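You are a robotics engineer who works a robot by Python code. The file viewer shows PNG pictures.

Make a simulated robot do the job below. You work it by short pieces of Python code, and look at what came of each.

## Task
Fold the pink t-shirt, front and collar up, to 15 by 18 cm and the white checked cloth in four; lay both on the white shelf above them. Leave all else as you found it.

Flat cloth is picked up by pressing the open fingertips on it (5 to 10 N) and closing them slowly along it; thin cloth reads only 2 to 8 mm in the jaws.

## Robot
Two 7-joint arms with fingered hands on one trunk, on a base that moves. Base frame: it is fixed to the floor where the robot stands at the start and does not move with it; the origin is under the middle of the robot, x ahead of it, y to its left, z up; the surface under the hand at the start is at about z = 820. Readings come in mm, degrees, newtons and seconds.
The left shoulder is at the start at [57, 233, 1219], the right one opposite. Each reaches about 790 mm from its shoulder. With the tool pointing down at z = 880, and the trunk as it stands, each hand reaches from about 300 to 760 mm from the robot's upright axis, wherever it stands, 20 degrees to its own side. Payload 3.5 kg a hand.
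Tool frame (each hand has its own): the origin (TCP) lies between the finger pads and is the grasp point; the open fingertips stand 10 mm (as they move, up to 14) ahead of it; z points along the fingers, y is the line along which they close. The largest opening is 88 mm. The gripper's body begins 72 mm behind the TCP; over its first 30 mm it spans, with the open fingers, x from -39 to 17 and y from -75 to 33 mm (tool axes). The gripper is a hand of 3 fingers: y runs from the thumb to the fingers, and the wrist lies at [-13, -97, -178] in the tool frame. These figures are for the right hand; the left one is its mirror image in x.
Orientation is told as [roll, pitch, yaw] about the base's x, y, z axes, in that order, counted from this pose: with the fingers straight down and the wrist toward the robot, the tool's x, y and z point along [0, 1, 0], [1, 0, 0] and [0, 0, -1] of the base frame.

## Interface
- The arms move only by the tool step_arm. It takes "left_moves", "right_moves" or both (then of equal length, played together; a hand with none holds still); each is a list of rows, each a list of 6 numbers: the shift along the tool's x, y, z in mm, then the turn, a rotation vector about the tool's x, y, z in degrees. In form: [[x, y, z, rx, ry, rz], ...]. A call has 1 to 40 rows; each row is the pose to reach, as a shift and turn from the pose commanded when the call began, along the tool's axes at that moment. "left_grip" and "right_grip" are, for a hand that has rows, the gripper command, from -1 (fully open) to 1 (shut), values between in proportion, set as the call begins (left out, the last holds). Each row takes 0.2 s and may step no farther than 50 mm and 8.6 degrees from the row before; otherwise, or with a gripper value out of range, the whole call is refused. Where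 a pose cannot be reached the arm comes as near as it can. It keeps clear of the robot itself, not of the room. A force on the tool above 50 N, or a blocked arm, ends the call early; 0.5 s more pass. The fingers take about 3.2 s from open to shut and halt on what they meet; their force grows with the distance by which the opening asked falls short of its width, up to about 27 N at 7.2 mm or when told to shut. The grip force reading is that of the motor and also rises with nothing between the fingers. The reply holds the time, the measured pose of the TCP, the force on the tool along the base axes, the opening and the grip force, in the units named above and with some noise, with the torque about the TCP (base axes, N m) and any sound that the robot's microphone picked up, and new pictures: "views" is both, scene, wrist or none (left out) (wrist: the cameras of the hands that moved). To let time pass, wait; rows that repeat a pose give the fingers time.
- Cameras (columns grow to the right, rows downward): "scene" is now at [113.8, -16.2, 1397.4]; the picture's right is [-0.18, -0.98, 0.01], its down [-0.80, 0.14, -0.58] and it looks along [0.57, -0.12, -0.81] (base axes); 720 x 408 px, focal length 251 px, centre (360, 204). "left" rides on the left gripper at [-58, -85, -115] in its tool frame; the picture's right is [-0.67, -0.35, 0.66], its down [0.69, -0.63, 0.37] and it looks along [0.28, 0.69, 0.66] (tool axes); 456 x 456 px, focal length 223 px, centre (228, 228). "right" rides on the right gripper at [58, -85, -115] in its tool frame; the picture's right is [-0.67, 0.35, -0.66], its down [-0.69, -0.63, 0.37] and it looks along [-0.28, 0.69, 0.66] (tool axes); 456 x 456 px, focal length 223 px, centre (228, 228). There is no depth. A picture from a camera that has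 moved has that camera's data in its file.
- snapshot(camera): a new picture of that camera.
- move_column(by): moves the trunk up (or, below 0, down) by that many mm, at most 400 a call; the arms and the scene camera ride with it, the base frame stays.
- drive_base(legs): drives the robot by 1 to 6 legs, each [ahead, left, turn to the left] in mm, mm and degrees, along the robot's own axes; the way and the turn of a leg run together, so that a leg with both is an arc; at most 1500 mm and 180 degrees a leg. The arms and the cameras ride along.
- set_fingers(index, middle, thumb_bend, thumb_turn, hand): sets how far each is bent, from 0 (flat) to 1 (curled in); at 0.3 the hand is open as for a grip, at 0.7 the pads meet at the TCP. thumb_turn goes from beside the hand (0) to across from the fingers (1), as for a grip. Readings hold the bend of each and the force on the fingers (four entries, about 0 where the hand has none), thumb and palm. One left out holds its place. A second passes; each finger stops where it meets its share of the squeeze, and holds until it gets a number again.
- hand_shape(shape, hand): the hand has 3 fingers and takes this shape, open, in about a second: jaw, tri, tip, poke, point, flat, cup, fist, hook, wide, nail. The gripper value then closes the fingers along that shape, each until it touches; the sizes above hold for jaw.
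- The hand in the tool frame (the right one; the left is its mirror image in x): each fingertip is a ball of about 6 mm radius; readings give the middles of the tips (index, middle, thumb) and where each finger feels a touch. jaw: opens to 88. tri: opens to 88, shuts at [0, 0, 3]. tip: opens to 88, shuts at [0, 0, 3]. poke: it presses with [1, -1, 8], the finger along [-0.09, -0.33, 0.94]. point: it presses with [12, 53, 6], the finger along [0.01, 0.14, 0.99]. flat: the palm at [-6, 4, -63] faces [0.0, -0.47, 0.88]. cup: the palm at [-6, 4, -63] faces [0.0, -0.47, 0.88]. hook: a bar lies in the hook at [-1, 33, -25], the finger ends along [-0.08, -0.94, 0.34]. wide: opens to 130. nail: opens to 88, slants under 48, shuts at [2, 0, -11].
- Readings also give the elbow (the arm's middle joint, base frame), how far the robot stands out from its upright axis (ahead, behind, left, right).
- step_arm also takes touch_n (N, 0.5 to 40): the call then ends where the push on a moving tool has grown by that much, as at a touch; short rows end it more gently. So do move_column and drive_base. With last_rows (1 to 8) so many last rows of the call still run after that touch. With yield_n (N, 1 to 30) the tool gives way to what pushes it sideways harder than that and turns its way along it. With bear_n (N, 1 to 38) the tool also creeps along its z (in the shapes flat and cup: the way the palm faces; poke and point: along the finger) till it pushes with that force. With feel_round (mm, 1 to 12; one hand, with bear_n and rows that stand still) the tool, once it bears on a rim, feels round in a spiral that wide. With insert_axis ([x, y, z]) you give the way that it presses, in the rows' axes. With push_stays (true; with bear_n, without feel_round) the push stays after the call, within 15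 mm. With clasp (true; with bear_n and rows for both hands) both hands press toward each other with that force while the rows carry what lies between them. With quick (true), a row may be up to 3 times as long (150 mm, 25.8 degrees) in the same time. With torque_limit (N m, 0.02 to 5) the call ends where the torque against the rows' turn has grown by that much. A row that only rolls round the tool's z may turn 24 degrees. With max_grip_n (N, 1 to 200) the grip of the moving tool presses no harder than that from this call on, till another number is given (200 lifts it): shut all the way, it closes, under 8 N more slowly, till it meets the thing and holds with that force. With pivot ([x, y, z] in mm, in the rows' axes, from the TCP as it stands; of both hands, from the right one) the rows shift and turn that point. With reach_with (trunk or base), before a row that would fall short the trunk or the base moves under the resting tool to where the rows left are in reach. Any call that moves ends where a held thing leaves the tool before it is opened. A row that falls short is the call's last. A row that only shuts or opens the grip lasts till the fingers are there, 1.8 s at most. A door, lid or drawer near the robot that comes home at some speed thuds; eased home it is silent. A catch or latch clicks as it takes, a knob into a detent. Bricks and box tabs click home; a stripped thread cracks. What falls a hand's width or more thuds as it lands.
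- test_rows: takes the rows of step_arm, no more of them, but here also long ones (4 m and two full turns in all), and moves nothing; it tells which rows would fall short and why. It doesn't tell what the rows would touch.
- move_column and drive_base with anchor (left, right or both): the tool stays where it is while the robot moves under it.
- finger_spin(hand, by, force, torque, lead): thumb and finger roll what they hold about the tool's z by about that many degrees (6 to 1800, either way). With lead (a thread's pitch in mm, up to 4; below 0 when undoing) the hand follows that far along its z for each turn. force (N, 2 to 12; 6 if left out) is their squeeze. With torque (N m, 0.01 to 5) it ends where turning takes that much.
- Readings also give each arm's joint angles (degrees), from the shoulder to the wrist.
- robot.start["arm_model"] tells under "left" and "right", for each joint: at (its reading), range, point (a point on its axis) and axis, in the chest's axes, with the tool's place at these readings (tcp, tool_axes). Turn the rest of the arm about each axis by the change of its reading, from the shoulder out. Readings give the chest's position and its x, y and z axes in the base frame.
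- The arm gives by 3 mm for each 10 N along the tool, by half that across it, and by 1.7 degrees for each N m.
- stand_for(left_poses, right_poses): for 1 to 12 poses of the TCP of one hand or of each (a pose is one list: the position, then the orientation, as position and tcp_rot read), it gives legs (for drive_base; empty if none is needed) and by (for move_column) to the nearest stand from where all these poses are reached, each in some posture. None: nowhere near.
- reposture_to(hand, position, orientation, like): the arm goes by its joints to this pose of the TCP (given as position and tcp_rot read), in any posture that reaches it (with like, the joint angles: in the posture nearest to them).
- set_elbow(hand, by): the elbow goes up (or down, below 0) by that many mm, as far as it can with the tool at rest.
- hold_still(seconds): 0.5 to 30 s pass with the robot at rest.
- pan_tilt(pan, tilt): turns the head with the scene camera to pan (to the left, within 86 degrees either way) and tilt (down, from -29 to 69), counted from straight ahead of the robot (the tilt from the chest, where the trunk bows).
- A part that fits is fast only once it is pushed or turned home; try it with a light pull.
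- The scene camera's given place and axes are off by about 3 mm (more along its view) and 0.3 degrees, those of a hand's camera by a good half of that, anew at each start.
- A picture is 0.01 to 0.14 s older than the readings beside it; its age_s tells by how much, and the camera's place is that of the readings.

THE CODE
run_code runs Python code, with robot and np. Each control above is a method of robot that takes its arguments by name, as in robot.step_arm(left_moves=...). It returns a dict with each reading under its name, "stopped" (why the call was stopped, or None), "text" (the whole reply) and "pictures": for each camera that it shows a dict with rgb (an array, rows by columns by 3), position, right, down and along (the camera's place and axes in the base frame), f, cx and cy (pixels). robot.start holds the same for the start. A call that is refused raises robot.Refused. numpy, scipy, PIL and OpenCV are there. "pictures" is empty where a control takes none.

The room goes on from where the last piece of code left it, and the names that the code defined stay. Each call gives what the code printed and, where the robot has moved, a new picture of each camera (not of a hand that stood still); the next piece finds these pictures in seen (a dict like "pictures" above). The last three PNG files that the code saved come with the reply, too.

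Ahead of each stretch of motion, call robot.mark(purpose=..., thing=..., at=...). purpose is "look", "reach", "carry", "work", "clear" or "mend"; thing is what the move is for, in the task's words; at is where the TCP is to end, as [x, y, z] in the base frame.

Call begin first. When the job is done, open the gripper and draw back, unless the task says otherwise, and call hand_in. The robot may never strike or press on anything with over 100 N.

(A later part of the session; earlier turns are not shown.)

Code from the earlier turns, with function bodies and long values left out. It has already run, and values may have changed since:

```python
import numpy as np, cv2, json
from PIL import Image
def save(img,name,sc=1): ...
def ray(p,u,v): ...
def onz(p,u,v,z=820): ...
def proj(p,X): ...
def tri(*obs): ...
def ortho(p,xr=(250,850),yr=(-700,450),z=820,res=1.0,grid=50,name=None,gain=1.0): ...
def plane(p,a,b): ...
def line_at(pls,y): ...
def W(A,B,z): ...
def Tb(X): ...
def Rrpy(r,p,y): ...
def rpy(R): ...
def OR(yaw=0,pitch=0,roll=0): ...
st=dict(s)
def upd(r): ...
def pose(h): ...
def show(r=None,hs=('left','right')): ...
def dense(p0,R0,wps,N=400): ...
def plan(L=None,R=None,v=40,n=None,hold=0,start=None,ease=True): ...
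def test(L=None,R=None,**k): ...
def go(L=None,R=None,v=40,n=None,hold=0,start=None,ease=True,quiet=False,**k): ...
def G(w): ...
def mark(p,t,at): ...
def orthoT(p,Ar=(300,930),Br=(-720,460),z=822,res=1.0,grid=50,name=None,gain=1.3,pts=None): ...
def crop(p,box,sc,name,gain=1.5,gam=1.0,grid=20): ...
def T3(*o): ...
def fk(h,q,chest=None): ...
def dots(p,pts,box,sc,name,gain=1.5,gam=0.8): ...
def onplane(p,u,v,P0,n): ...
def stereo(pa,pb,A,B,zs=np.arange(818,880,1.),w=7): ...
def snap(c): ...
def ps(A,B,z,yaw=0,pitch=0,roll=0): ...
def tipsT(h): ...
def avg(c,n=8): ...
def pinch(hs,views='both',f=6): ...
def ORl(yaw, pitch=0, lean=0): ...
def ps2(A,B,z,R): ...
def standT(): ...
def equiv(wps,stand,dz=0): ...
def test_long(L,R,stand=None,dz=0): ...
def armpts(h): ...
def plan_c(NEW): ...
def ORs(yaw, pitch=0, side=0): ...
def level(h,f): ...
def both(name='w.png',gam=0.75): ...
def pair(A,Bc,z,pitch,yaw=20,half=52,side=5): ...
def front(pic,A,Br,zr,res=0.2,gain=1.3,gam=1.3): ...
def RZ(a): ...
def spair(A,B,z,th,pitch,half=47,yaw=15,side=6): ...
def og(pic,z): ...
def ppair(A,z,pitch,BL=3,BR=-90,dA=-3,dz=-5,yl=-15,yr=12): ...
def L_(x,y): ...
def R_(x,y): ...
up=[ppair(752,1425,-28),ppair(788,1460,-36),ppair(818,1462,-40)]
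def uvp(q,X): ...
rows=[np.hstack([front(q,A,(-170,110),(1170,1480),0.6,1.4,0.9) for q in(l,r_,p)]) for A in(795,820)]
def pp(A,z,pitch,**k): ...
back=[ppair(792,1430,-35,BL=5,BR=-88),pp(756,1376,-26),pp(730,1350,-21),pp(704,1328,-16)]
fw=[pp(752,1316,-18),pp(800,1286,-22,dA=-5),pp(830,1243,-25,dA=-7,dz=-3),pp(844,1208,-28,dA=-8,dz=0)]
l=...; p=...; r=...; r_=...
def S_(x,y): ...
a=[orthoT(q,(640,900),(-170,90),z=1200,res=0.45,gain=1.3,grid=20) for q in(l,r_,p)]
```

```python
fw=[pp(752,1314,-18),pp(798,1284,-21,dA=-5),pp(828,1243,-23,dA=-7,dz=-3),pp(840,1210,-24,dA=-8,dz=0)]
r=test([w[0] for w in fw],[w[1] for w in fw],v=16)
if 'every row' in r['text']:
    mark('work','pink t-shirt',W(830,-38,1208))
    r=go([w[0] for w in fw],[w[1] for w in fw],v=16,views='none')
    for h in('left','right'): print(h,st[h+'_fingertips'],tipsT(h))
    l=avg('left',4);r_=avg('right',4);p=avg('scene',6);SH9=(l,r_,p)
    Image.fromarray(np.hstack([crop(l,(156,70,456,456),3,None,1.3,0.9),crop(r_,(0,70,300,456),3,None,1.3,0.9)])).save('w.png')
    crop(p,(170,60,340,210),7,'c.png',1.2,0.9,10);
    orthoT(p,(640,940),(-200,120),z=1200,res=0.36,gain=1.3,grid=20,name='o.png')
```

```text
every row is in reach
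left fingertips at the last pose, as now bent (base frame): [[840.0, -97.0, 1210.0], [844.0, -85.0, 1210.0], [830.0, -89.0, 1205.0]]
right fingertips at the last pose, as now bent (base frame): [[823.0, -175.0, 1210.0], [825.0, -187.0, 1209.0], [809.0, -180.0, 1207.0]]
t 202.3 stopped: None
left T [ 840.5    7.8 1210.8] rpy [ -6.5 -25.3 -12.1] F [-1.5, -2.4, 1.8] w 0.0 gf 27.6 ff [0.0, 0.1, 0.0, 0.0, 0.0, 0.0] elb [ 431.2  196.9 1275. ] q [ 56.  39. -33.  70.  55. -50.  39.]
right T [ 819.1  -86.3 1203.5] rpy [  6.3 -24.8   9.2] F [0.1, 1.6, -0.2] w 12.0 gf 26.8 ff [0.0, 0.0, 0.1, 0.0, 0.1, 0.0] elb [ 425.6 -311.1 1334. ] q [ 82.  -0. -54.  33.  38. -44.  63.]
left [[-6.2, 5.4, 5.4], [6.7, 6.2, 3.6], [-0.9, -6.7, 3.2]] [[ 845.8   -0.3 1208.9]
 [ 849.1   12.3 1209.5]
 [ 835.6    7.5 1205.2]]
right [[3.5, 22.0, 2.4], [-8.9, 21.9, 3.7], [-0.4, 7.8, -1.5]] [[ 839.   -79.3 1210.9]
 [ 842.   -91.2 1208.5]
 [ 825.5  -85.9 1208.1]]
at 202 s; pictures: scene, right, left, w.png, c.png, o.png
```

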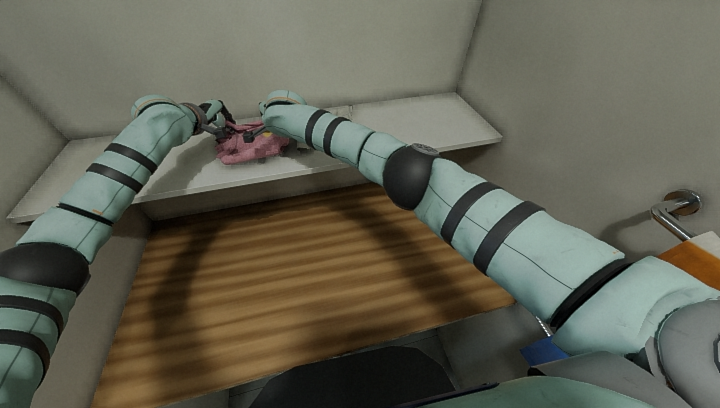

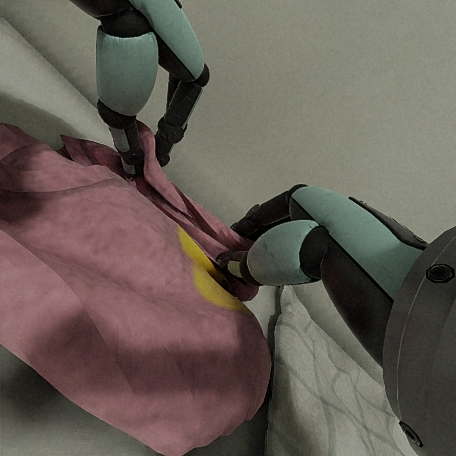

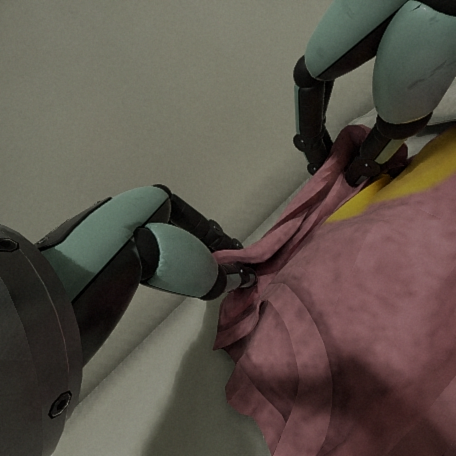

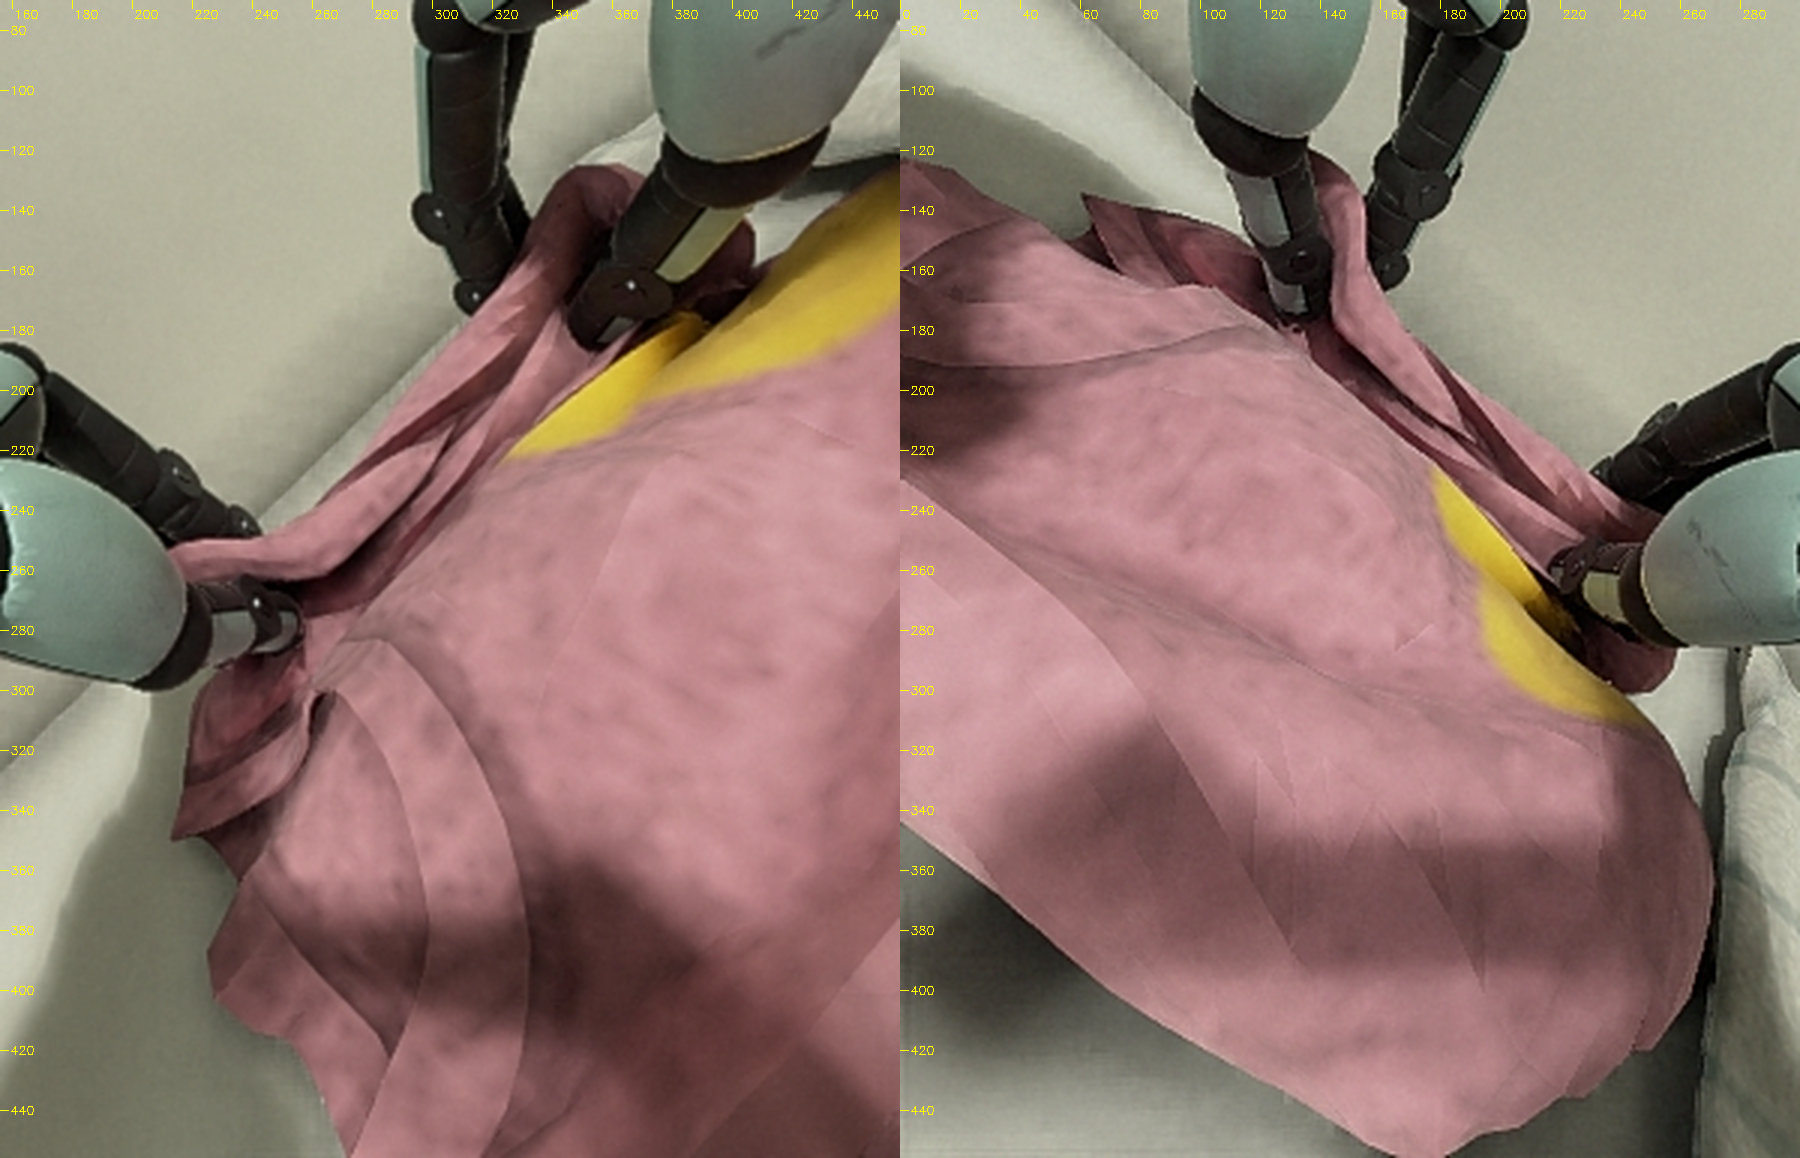

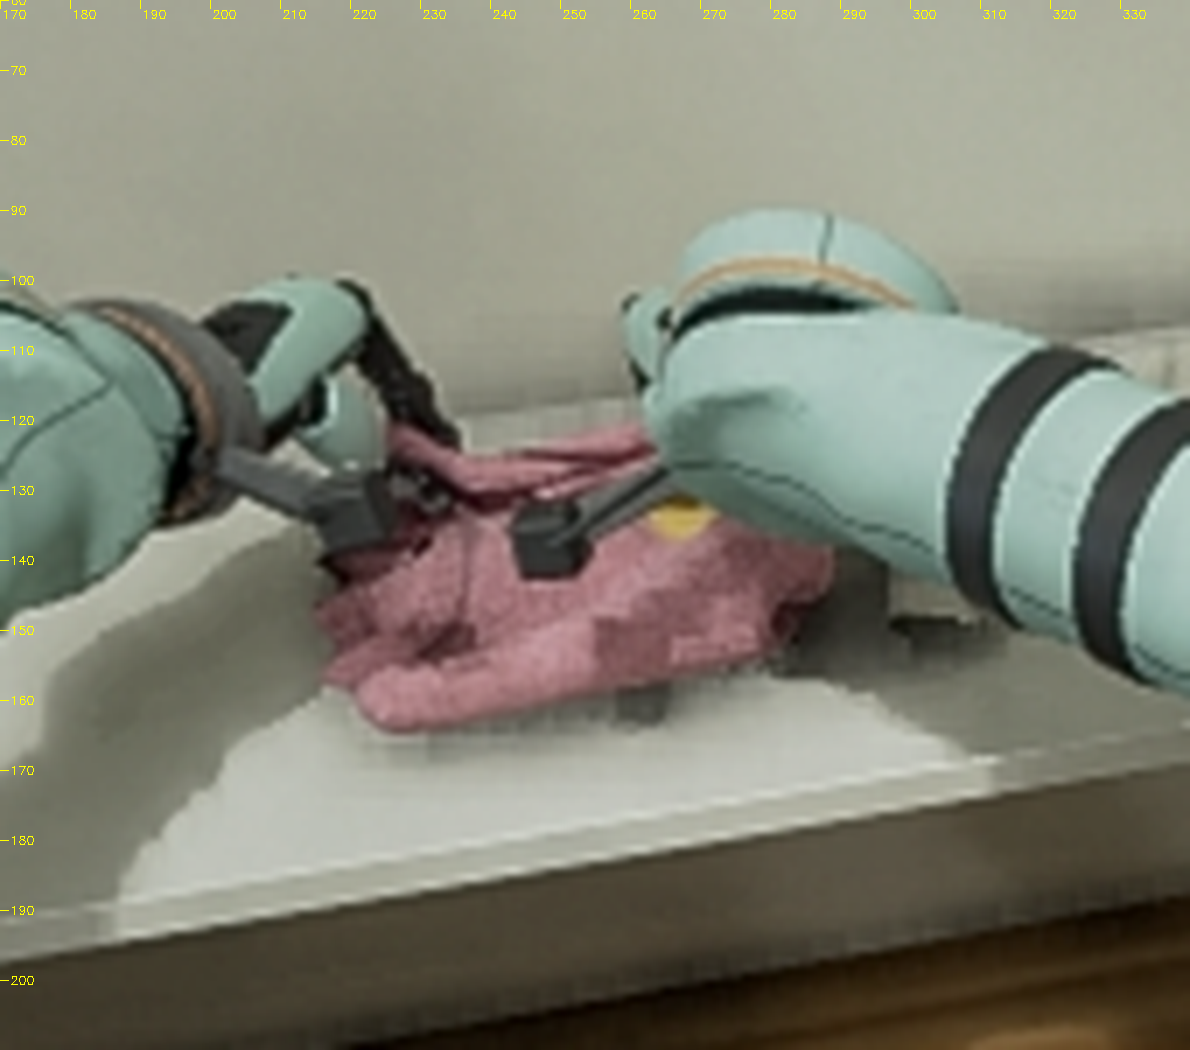

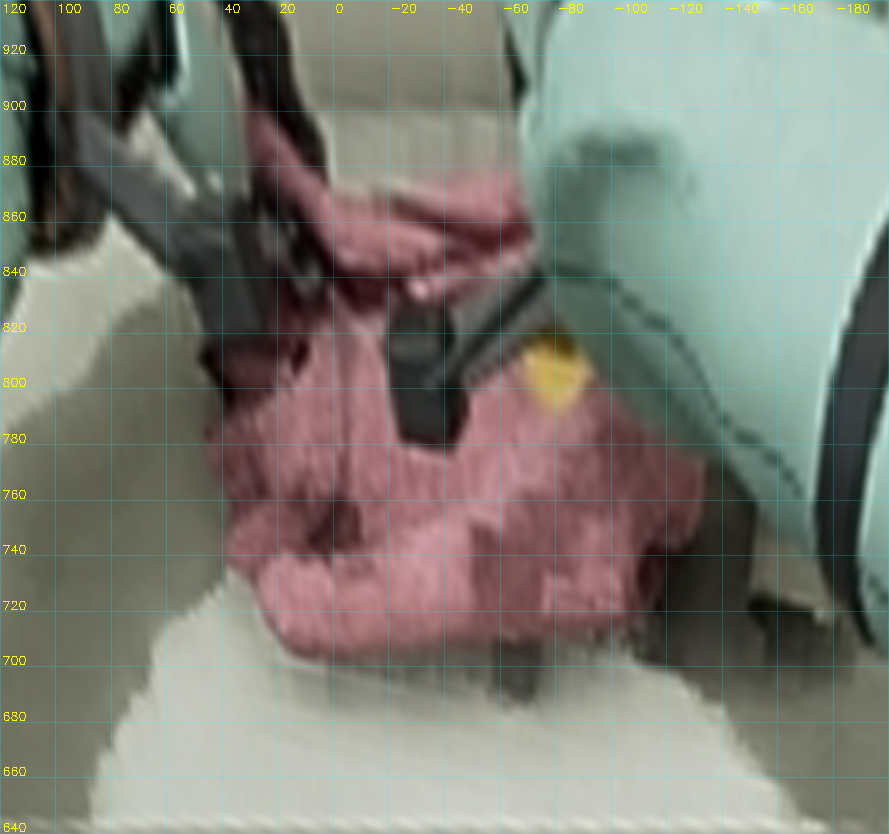

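```python
for nm,o in dict(tipN=(L_(171,838),R_(1084,195)),collar=(L_(370,640),R_(1235,325)),duckhead=(L_(500,458),R_(1433,472)),duckneck=(L_(640,400),R_(1480,590)),
   hemtopL=(L_(175,548),R_(1312,150)),).items(): print(nm,*T3(*o))
for z in(1190,1200,1210):
    print(z,'S',[np.round(Tb(onz(*S_(x,y),z)))[:2].tolist() for x,y in[(400,733),(550,705),(750,660),(835,560),(322,680),(315,605)]])
    print(z,'R',[np.round(Tb(onz(*R_(x,y),z)))[:2].tolist() for x,y in[(900,822),(1110,990),(1420,1155),(1650,1050),(1715,870),(1675,670)]])
    print(z,'L',[np.round(Tb(onz(*L_(x,y),z)))[:2].tolist() for x,y in[(208,960),(350,1155)]])
```

```text
tipN [ 824.4   53.5 1192.2] [0.8, 0.8]
collar [ 794.8   -6.9 1213.6] [0.6, 0.6]
duckhead [ 812.9  -48.3 1209.2] [0.2, 0.2]
duckneck [ 806.3  -72.7 1200.9] [0.3, 0.3]
hemtopL [ 806.4    5.1 1244. ] [0.9, 0.9]
1190 S [[717.0, 16.0], [720.0, -32.0], [728.0, -99.0], [780.0, -133.0], [754.0, 45.0], [800.0, 52.0]]
1190 R [[725.0, -43.0], [725.0, -69.0], [732.0, -107.0], [761.0, -139.0], [806.0, -153.0], [864.0, -136.0]]
1190 L [[795.0, 53.0], [759.0, 39.0]]
1200 S [[704.0, 12.0], [707.0, -36.0], [714.0, -101.0], [766.0, -134.0], [739.0, 39.0], [784.0, 46.0]]
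1200 R [[720.0, -45.0], [721.0, -68.0], [726.0, -102.0], [753.0, -130.0], [792.0, -143.0], [843.0, -127.0]]
1200 L [[786.0, 46.0], [753.0, 34.0]]
1210 S [[691.0, 7.0], [693.0, -39.0], [701.0, -103.0], [751.0, -135.0], [725.0, 34.0], [769.0, 41.0]]
1210 R [[716.0, -48.0], [716.0, -67.0], [721.0, -97.0], [744.0, -122.0], [778.0, -132.0], [823.0, -119.0]]
1210 L [[776.0, 39.0], [748.0, 29.0]]
at 202 s; pictures: none, as the robot has not moved
```

```python
mark('clear','pink t-shirt',W(815,-38,1275))
w=[pp(842,1203,-26,dA=-5,dz=0)]
r=go([x[0] for x in w],[x[1] for x in w],n=3,hold=2,left_grip=G(26),right_grip=G(34),views='none')
for h in('left','right'): print(h,tipsT(h))
w=[pp(850,1214,-31,dA=-4,dz=0),pp(854,1235,-35,dA=-4,dz=0),ppair(830,1285,-24,BL=25,BR=-105,dA=0,dz=0)]
Lw=[x[0] for x in w];Rw=[x[1] for x in w]
r=test(Lw,Rw,v=18)
if 'every row' in r['text']:
    r=go(Lw,Rw,v=18,views='none')
    l=avg('left',4);r_=avg('right',4);p=avg('scene',6);SH10=(l,r_,p)
    Image.fromarray(np.hstack([crop(l,(156,130,456,456),3,None,1.3,0.9),crop(r_,(0,130,300,456),3,None,1.3,0.9)])).save('w.png')
    crop(p,(190,90,320,190),9,'c.png',1.2,0.9,10);
    orthoT(p,(640,940),(-200,120),z=1200,res=0.36,gain=1.3,grid=20,name='o.png')
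```

```text
t 203.9 stopped: None
left T [ 841.6    8.1 1204.5] rpy [ -6.5 -27.4 -12.1] F [-3.3, 0.9, 6.0] w 29.7 gf 0.1 ff [0.0, 0.0, 0.0, 0.0, 0.0, 0.0] elb [ 428.3  196.5 1268. ] q [ 54.  39. -33.  70.  52. -47.  38.]
right T [ 822.8  -84.8 1197.3] rpy [  6.7 -27.2   9.2] F [-2.8, 0.5, 1.3] w 23.5 gf 9.2 ff [0.1, 0.0, 0.0, 0.0, 0.0, 0.0] elb [ 423.9 -305.3 1330. ] q [ 82.  -2. -55.  30.  34. -39.  65.]
left [[ 857.7   -1.2 1210.8]
 [ 860.8   12.6 1209.6]
 [ 823.4   12.3 1192.8]]
right [[ 833.6  -79.3 1202.7]
 [ 837.3  -91.4 1202.3]
 [ 817.2  -83.9 1197. ]]
every row is in reach
left fingertips at the last pose, as now bent (base frame): [[843.0, -82.0, 1290.0], [848.0, -69.0, 1288.0], [809.0, -65.0, 1272.0]]
right fingertips at the last pose, as now bent (base frame): [[810.0, -194.0, 1283.0], [813.0, -206.0, 1283.0], [793.0, -197.0, 1278.0]]
t 205.6 stopped: stopped in row 7 (right hand): the held thing left the tool; the commanded pose is now the measured one
left T [ 830.8   23.5 1282.3] rpy [ -6.5 -26.3 -12.4] F [0.2, 2.3, 0.2] w 26.2 gf 0.2 ff [0.1, 0.0, 0.0, 0.0, 0.0, 0.0] elb [ 432.   216.1 1305. ] q [ 60.  44. -31.  75.  62. -59.  40.]
right T [ 817.3 -104.9 1277.9] rpy [  6.6 -25.3   9.4] F [-0.8, -0.5, -1.0] w 29.2 gf 0.1 ff [0.0, 0.0, 0.0, 0.0, 0.0, 0.0] elb [ 437.9 -348.  1369. ] q [ 87.   9. -57.  44.  49. -52.  65.]
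at 206 s; pictures: scene, right, left, w.png, c.png, o.png
```

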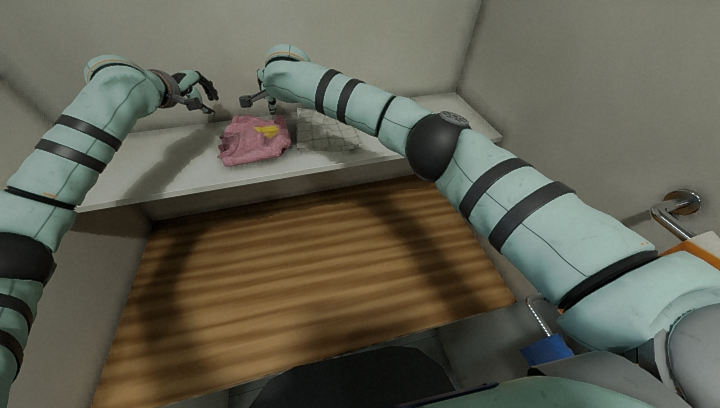

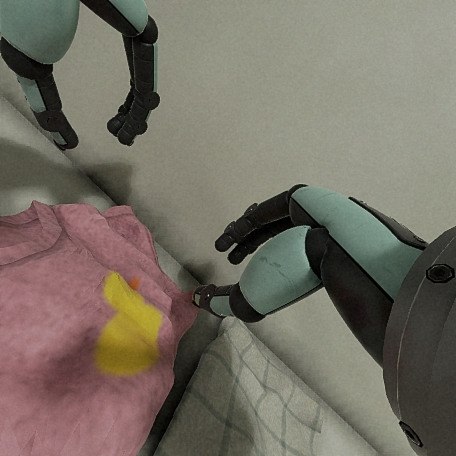

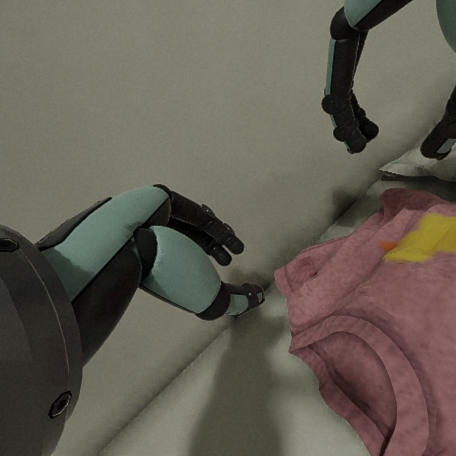

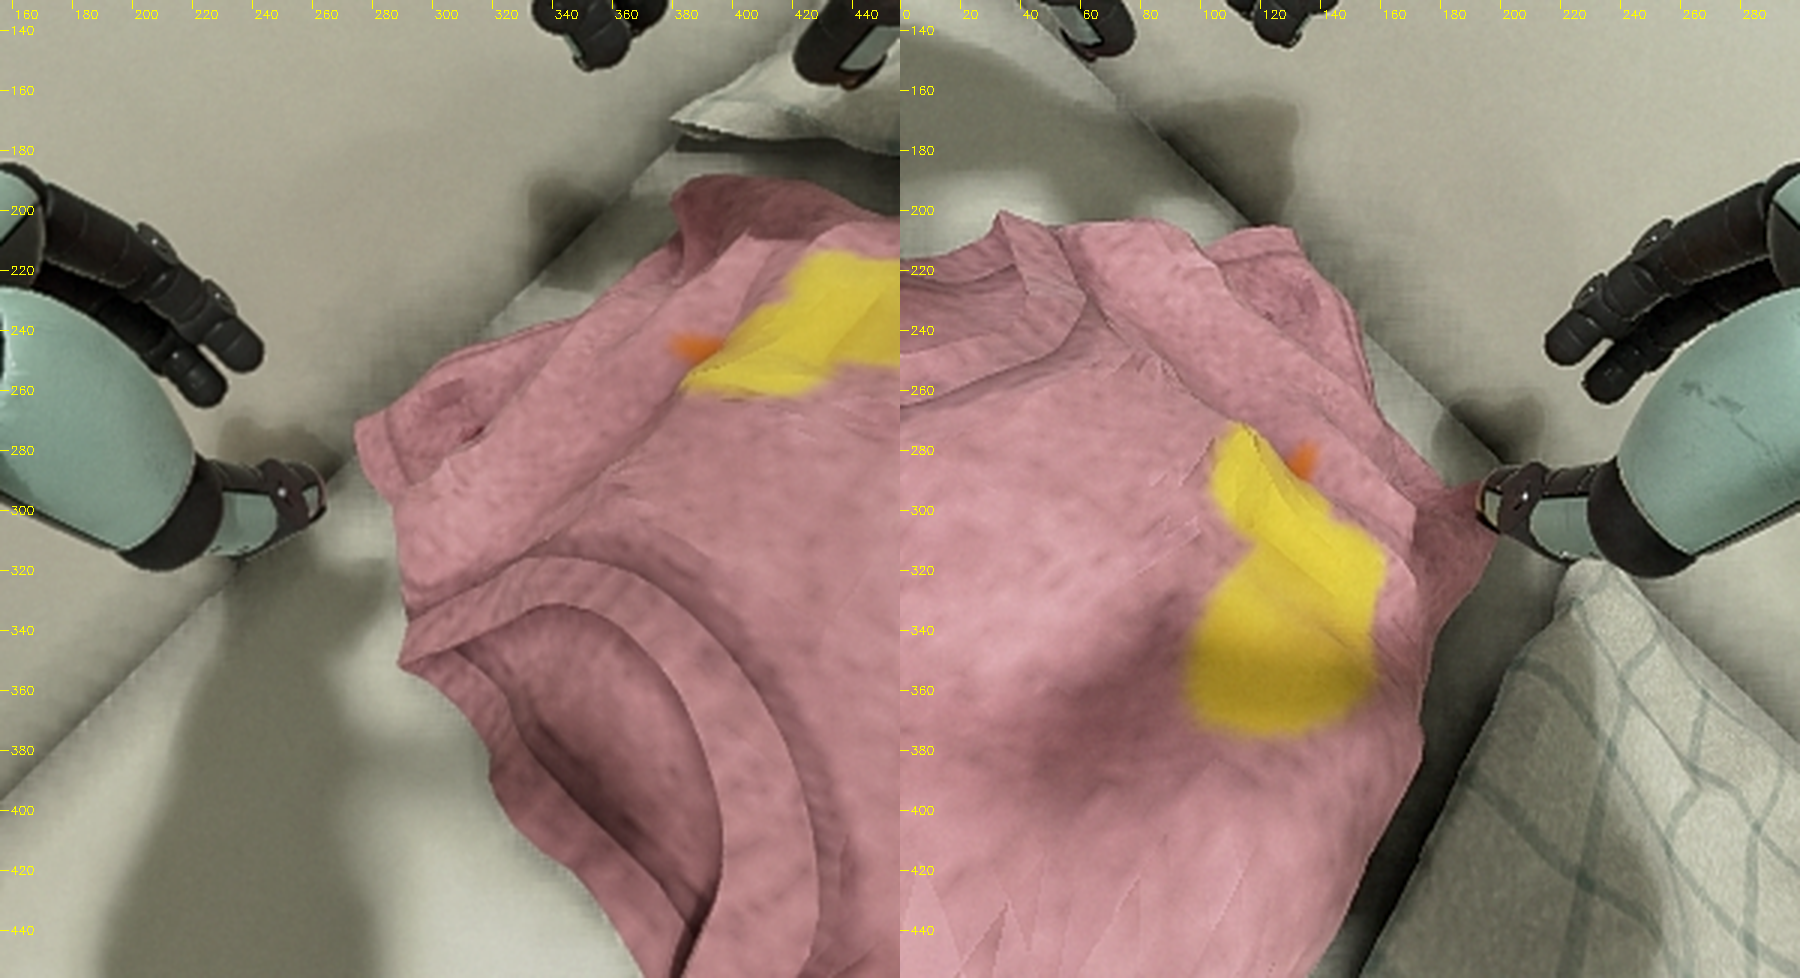

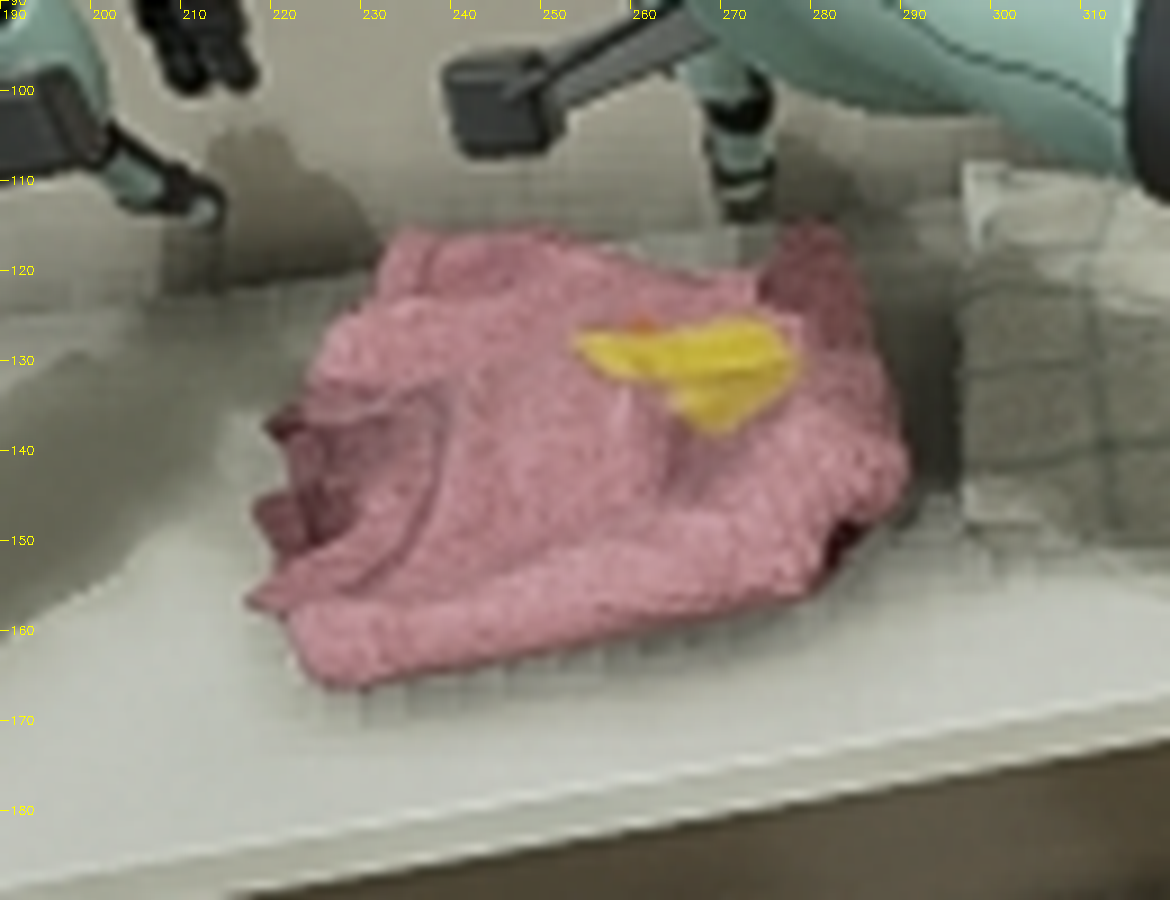

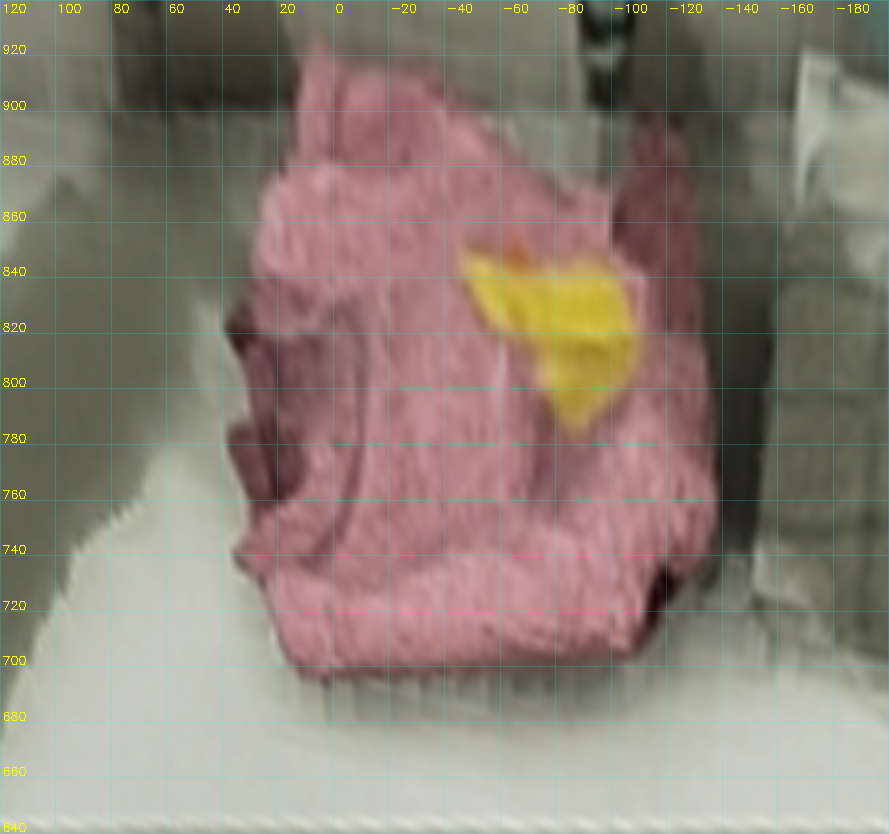

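```python
def L_(x,y): return (l,156+x/3,130+y/3)
def R_(x,y): return (r_,(x-900)/3,130+y/3)
def S_(x,y): return (p,190+x/9,90+y/9)
for nm,o in dict(tipFar=(L_(399,662),R_(1001,212),S_(266,424)),hemcorner=(L_(356,424),R_(1293,230),S_(405,230)),hemstitch=(L_(386,410),R_(1303,255),S_(437,233)),
  shoulder=(L_(398,500),R_(1190,232),S_(345,315)),beak=(L_(675,345),R_(1310,445)),head=(L_(682,387),R_(1237,425),S_(575,335)),
  collar=(L_(590,545),R_(1085,300),S_(445,395)),foldcorner=(L_(690,180),R_(1485,483),S_(805,220)),duckR=(L_(820,253),R_(1385,560),S_(765,322)),
  backneck=(L_(492,775),S_(255,515)),ducktail=(R_(1270,738),S_(715,433))).items(): print(nm,*T3(*o))
for z in(1185,1192,1200,1210):
    print(z,'S',[np.round(Tb(onz(*S_(x,y),z)))[:2].tolist() for x,y in[(345,688),(550,645),(790,600),(908,470),(247,601),(255,515)]])
    print(z,'R',[np.round(Tb(onz(*R_(x,y),z)))[:2].tolist() for x,y in[(1305,975),(1422,760),(1432,650),(1492,555)]])
    print(z,'L',[np.round(Tb(onz(*L_(x,y),z)))[:2].tolist() for x,y in[(492,775),(640,975)]])
```

```text
tipFar [ 840.3   44.8 1189.8] [0.7, 1.0, 0.3]
hemcorner [ 921.6    5.6 1201.1] [1.0, 1.4, 0.8]
hemstitch [ 911.3   -6.3 1203.2] [1.1, 1.5, 1.5]
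shoulder [ 870.6   15.2 1204.5] [2.2, 3.2, 4.2]
beak [ 830.6  -66.9 1212.2] [1.2, 1.2]
head [ 811.9  -52.8 1220.6] [0.6, 0.1, 0.5]
collar [ 806.1  -11.6 1215.8] [2.1, 6.8, 5.3]
foldcorner [ 863.8 -116.6 1218.2] [1.4, 3.3, 2.3]
duckR [ 819.9 -103.3 1211.8] [1.1, 0.8, 0.8]
backneck [ 803.5   43.9 1184.4] [2.4, 2.4]
ducktail [ 759.6  -96.5 1221.7] [7.7, 7.7]
1185 S [[716.0, 15.0], [721.0, -37.0], [724.0, -100.0], [777.0, -136.0], [761.0, 44.0], [802.0, 46.0]]
1185 R [[760.0, -142.0], [807.0, -146.0], [834.0, -134.0], [882.0, -138.0]]
1185 L [[804.0, 42.0], [763.0, 39.0]]
1192 S [[707.0, 12.0], [712.0, -39.0], [715.0, -101.0], [766.0, -137.0], [751.0, 40.0], [791.0, 42.0]]
1192 R [[756.0, -139.0], [802.0, -143.0], [828.0, -132.0], [874.0, -135.0]]
1192 L [[800.0, 40.0], [761.0, 38.0]]
1200 S [[697.0, 8.0], [701.0, -42.0], [704.0, -103.0], [754.0, -138.0], [740.0, 36.0], [778.0, 37.0]]
1200 R [[753.0, -136.0], [796.0, -140.0], [821.0, -129.0], [864.0, -133.0]]
1200 L [[794.0, 38.0], [757.0, 37.0]]
1210 S [[684.0, 3.0], [688.0, -45.0], [691.0, -105.0], [740.0, -138.0], [725.0, 30.0], [763.0, 32.0]]
1210 R [[748.0, -133.0], [788.0, -136.0], [811.0, -126.0], [852.0, -129.0]]
1210 L [[788.0, 36.0], [753.0, 35.0]]
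at 206 s; pictures: none, as the robot has not moved
```

```python
Rp=ORs(-10,-19,3)
def tipto(A,B,z,R=Rp,off=(-1,-1,8)): return (W(A,B,z)-R@np.array(off,float),R)
print(test_long([tipto(903,-8,1215),tipto(903,-8,1180),tipto(850,-8,1180)],None))
mark('mend','pink t-shirt',W(900,-8,1222))
r=upd(robot.hand_shape(shape='poke',hand='left'))
print(st['left_fingertips'])
w=[tipto(885,3,1252),tipto(902,-8,1215)]
r=test(w,None,v=22)
if 'every row' in r['text']:
    r=go(w,None,v=22,views='none')
    print(st['left_fingertips'],tipsT('left'))
    l=avg('left',4);r_=avg('right',4);p=avg('scene',6);SH11=(l,r_,p)
    Image.fromarray(np.hstack([crop(l,(156,130,456,456),3,None,1.3,0.9),crop(r_,(0,130,300,456),3,None,1.3,0.9)])).save('w.png')
```

```text
every row is in reach
[[-1.3, 5.1, 3.2], [7.2, -1.9, -36.5], [-10.2, 0.6, -31.0]]
every row is in reach
left fingertips at the last pose, as now bent (base frame): [[899.0, -113.0, 1221.0], [882.0, -97.0, 1257.0], [882.0, -116.0, 1253.0]]
t 209.6 stopped: None
left T [ 899.7   -6.3 1222.6] rpy [ -3.  -19.4  -9. ] F [-0.1, 0.6, 1.6] w 0.0 gf 0.1 ff [0.0, 0.0, 0.1, 0.0, 0.0, 0.0] elb [ 472.   105.9 1338. ] q [ 74.  27. -36.  34.  59. -49.  26.]
[[-2.5, -0.7, 2.2], [8.3, -2.8, -40.0], [-4.6, -2.9, -34.2]] [[ 899.3   -8.9 1220.4]
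 [ 885.7    6.4 1258.9]
 [ 885.3   -6.9 1254.1]]
at 210 s; pictures: scene, right, left, w.png
```

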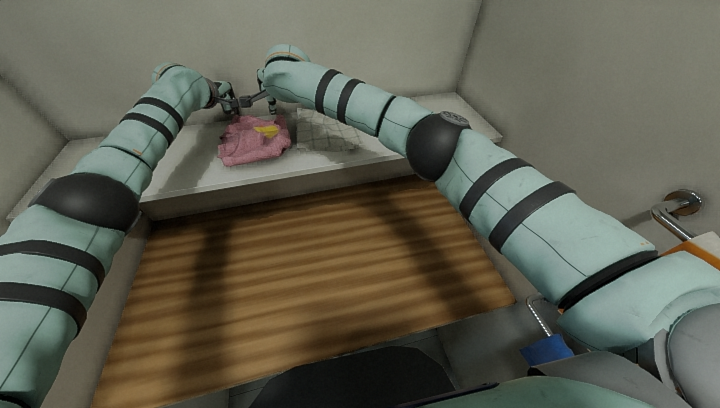

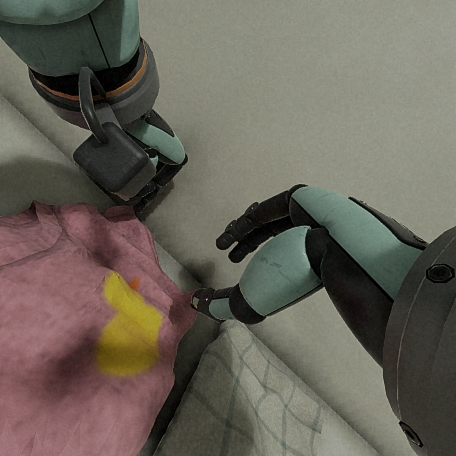

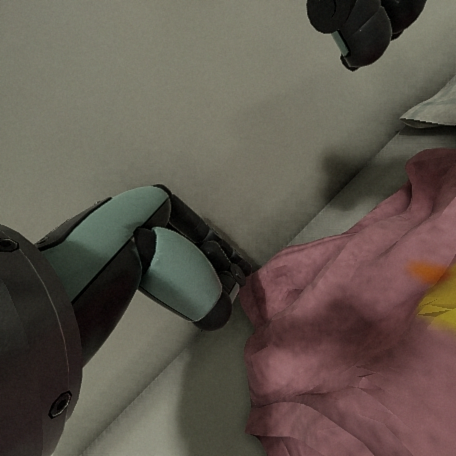

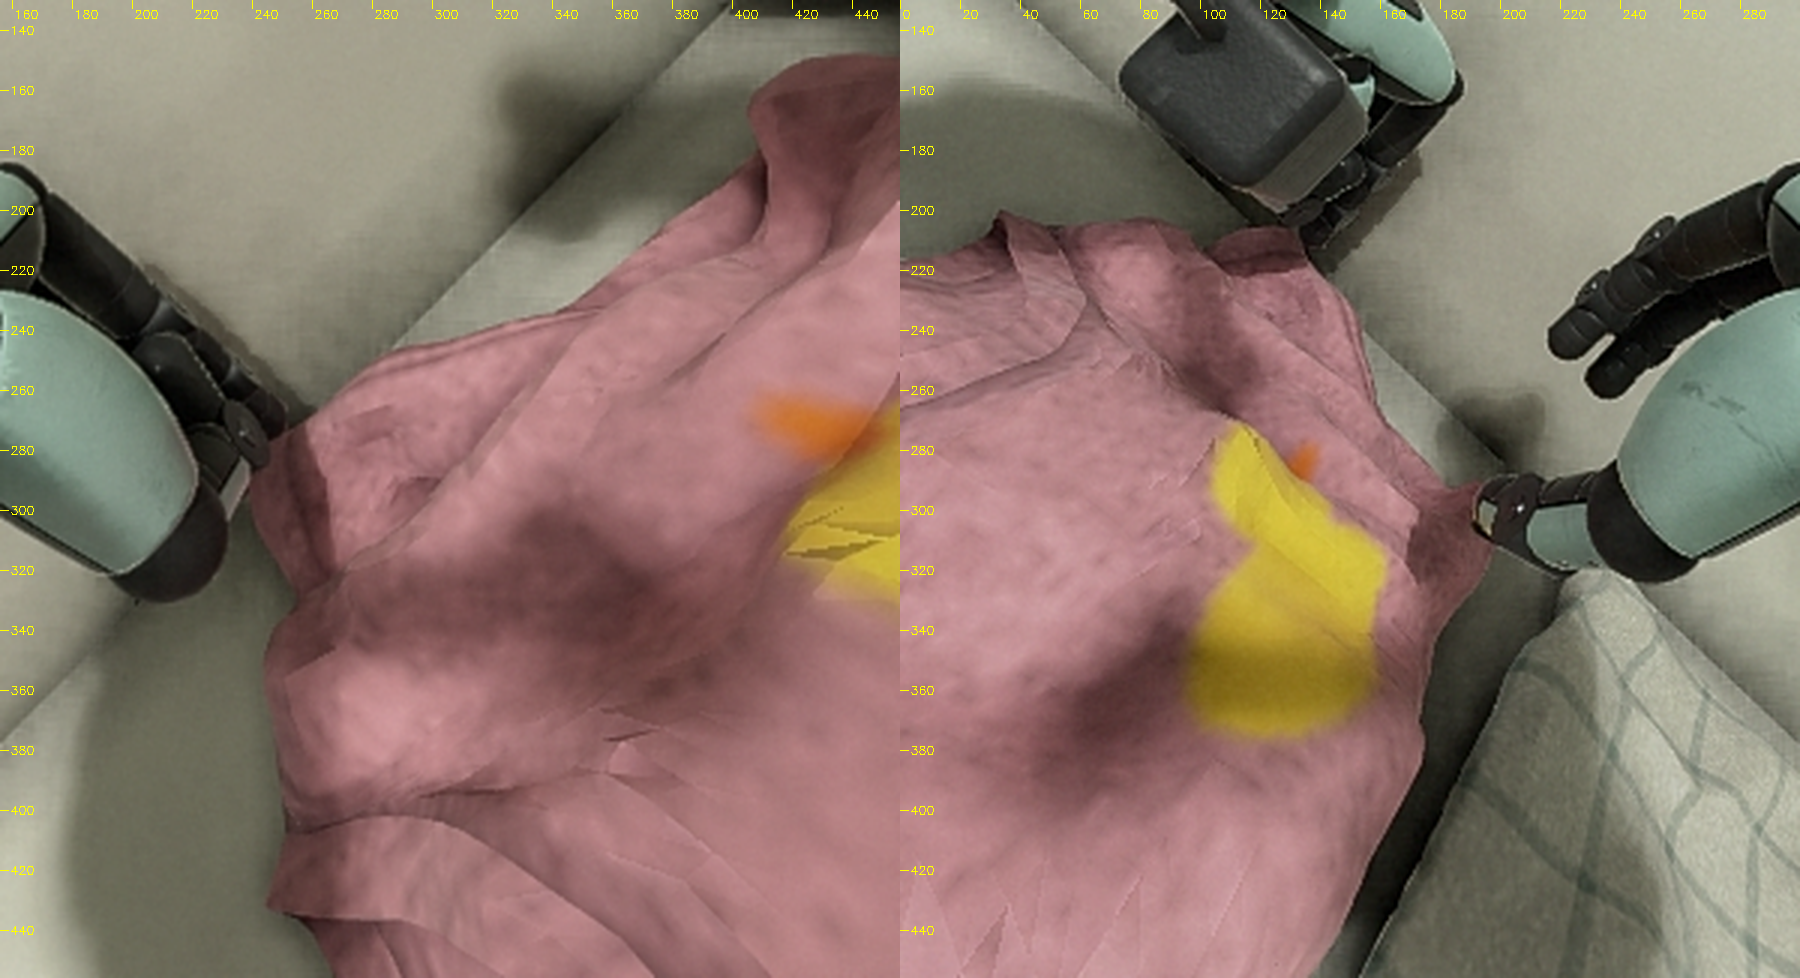

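```python
def tipc(A,B,z,R=Rp): return (W(A,B,z)-R@np.array([-2.5,-0.7,2.2]),R)
mark('work','pink t-shirt',W(856,-9,1189))
r=go([tipc(902,-9,1187)],None,v=14,views='none')
print(tipsT('left')[0])
r=go([tipc(856,-9,1186.5)],None,v=7,bear_n=3,views='none')
print(tipsT('left')[0])
l=avg('left',4);r_=avg('right',4);p=avg('scene',6);SH12=(l,r_,p)
Image.fromarray(np.hstack([crop(l,(156,130,456,456),3,None,1.3,0.9),crop(r_,(0,130,300,456),3,None,1.3,0.9)])).save('w.png')
crop(p,(190,90,320,190),9,'c.png',1.2,0.9,10);
```

```text
t 210.7 stopped: None
left T [ 903.1   -7.  1190.1] rpy [ -3.  -19.5  -9. ] F [-0.5, 0.1, 1.3] w 0.0 gf 0.0 ff [0.0, 0.0, 0.1, 0.1, 0.0, 0.1] elb [ 471.6   91.8 1331. ] q [ 74.  24. -36.  28.  59. -42.  20.]
[ 902.7   -9.6 1187.9]
t 212.7 stopped: None
left T [ 853.6   -6.2 1189.5] rpy [ -3.4 -19.6  -8.9] F [0.9, 1.7, 5.2] w 0.0 gf 0.0 ff [0.0, 0.0, 0.1, 0.0, 0.0, 0.0] elb [ 447.5  160.5 1284. ] q [ 61.  33. -36.  60.  51. -56.  43.]
[ 853.6   -7.7 1187.3]
at 213 s; pictures: scene, left, w.png, c.png
```

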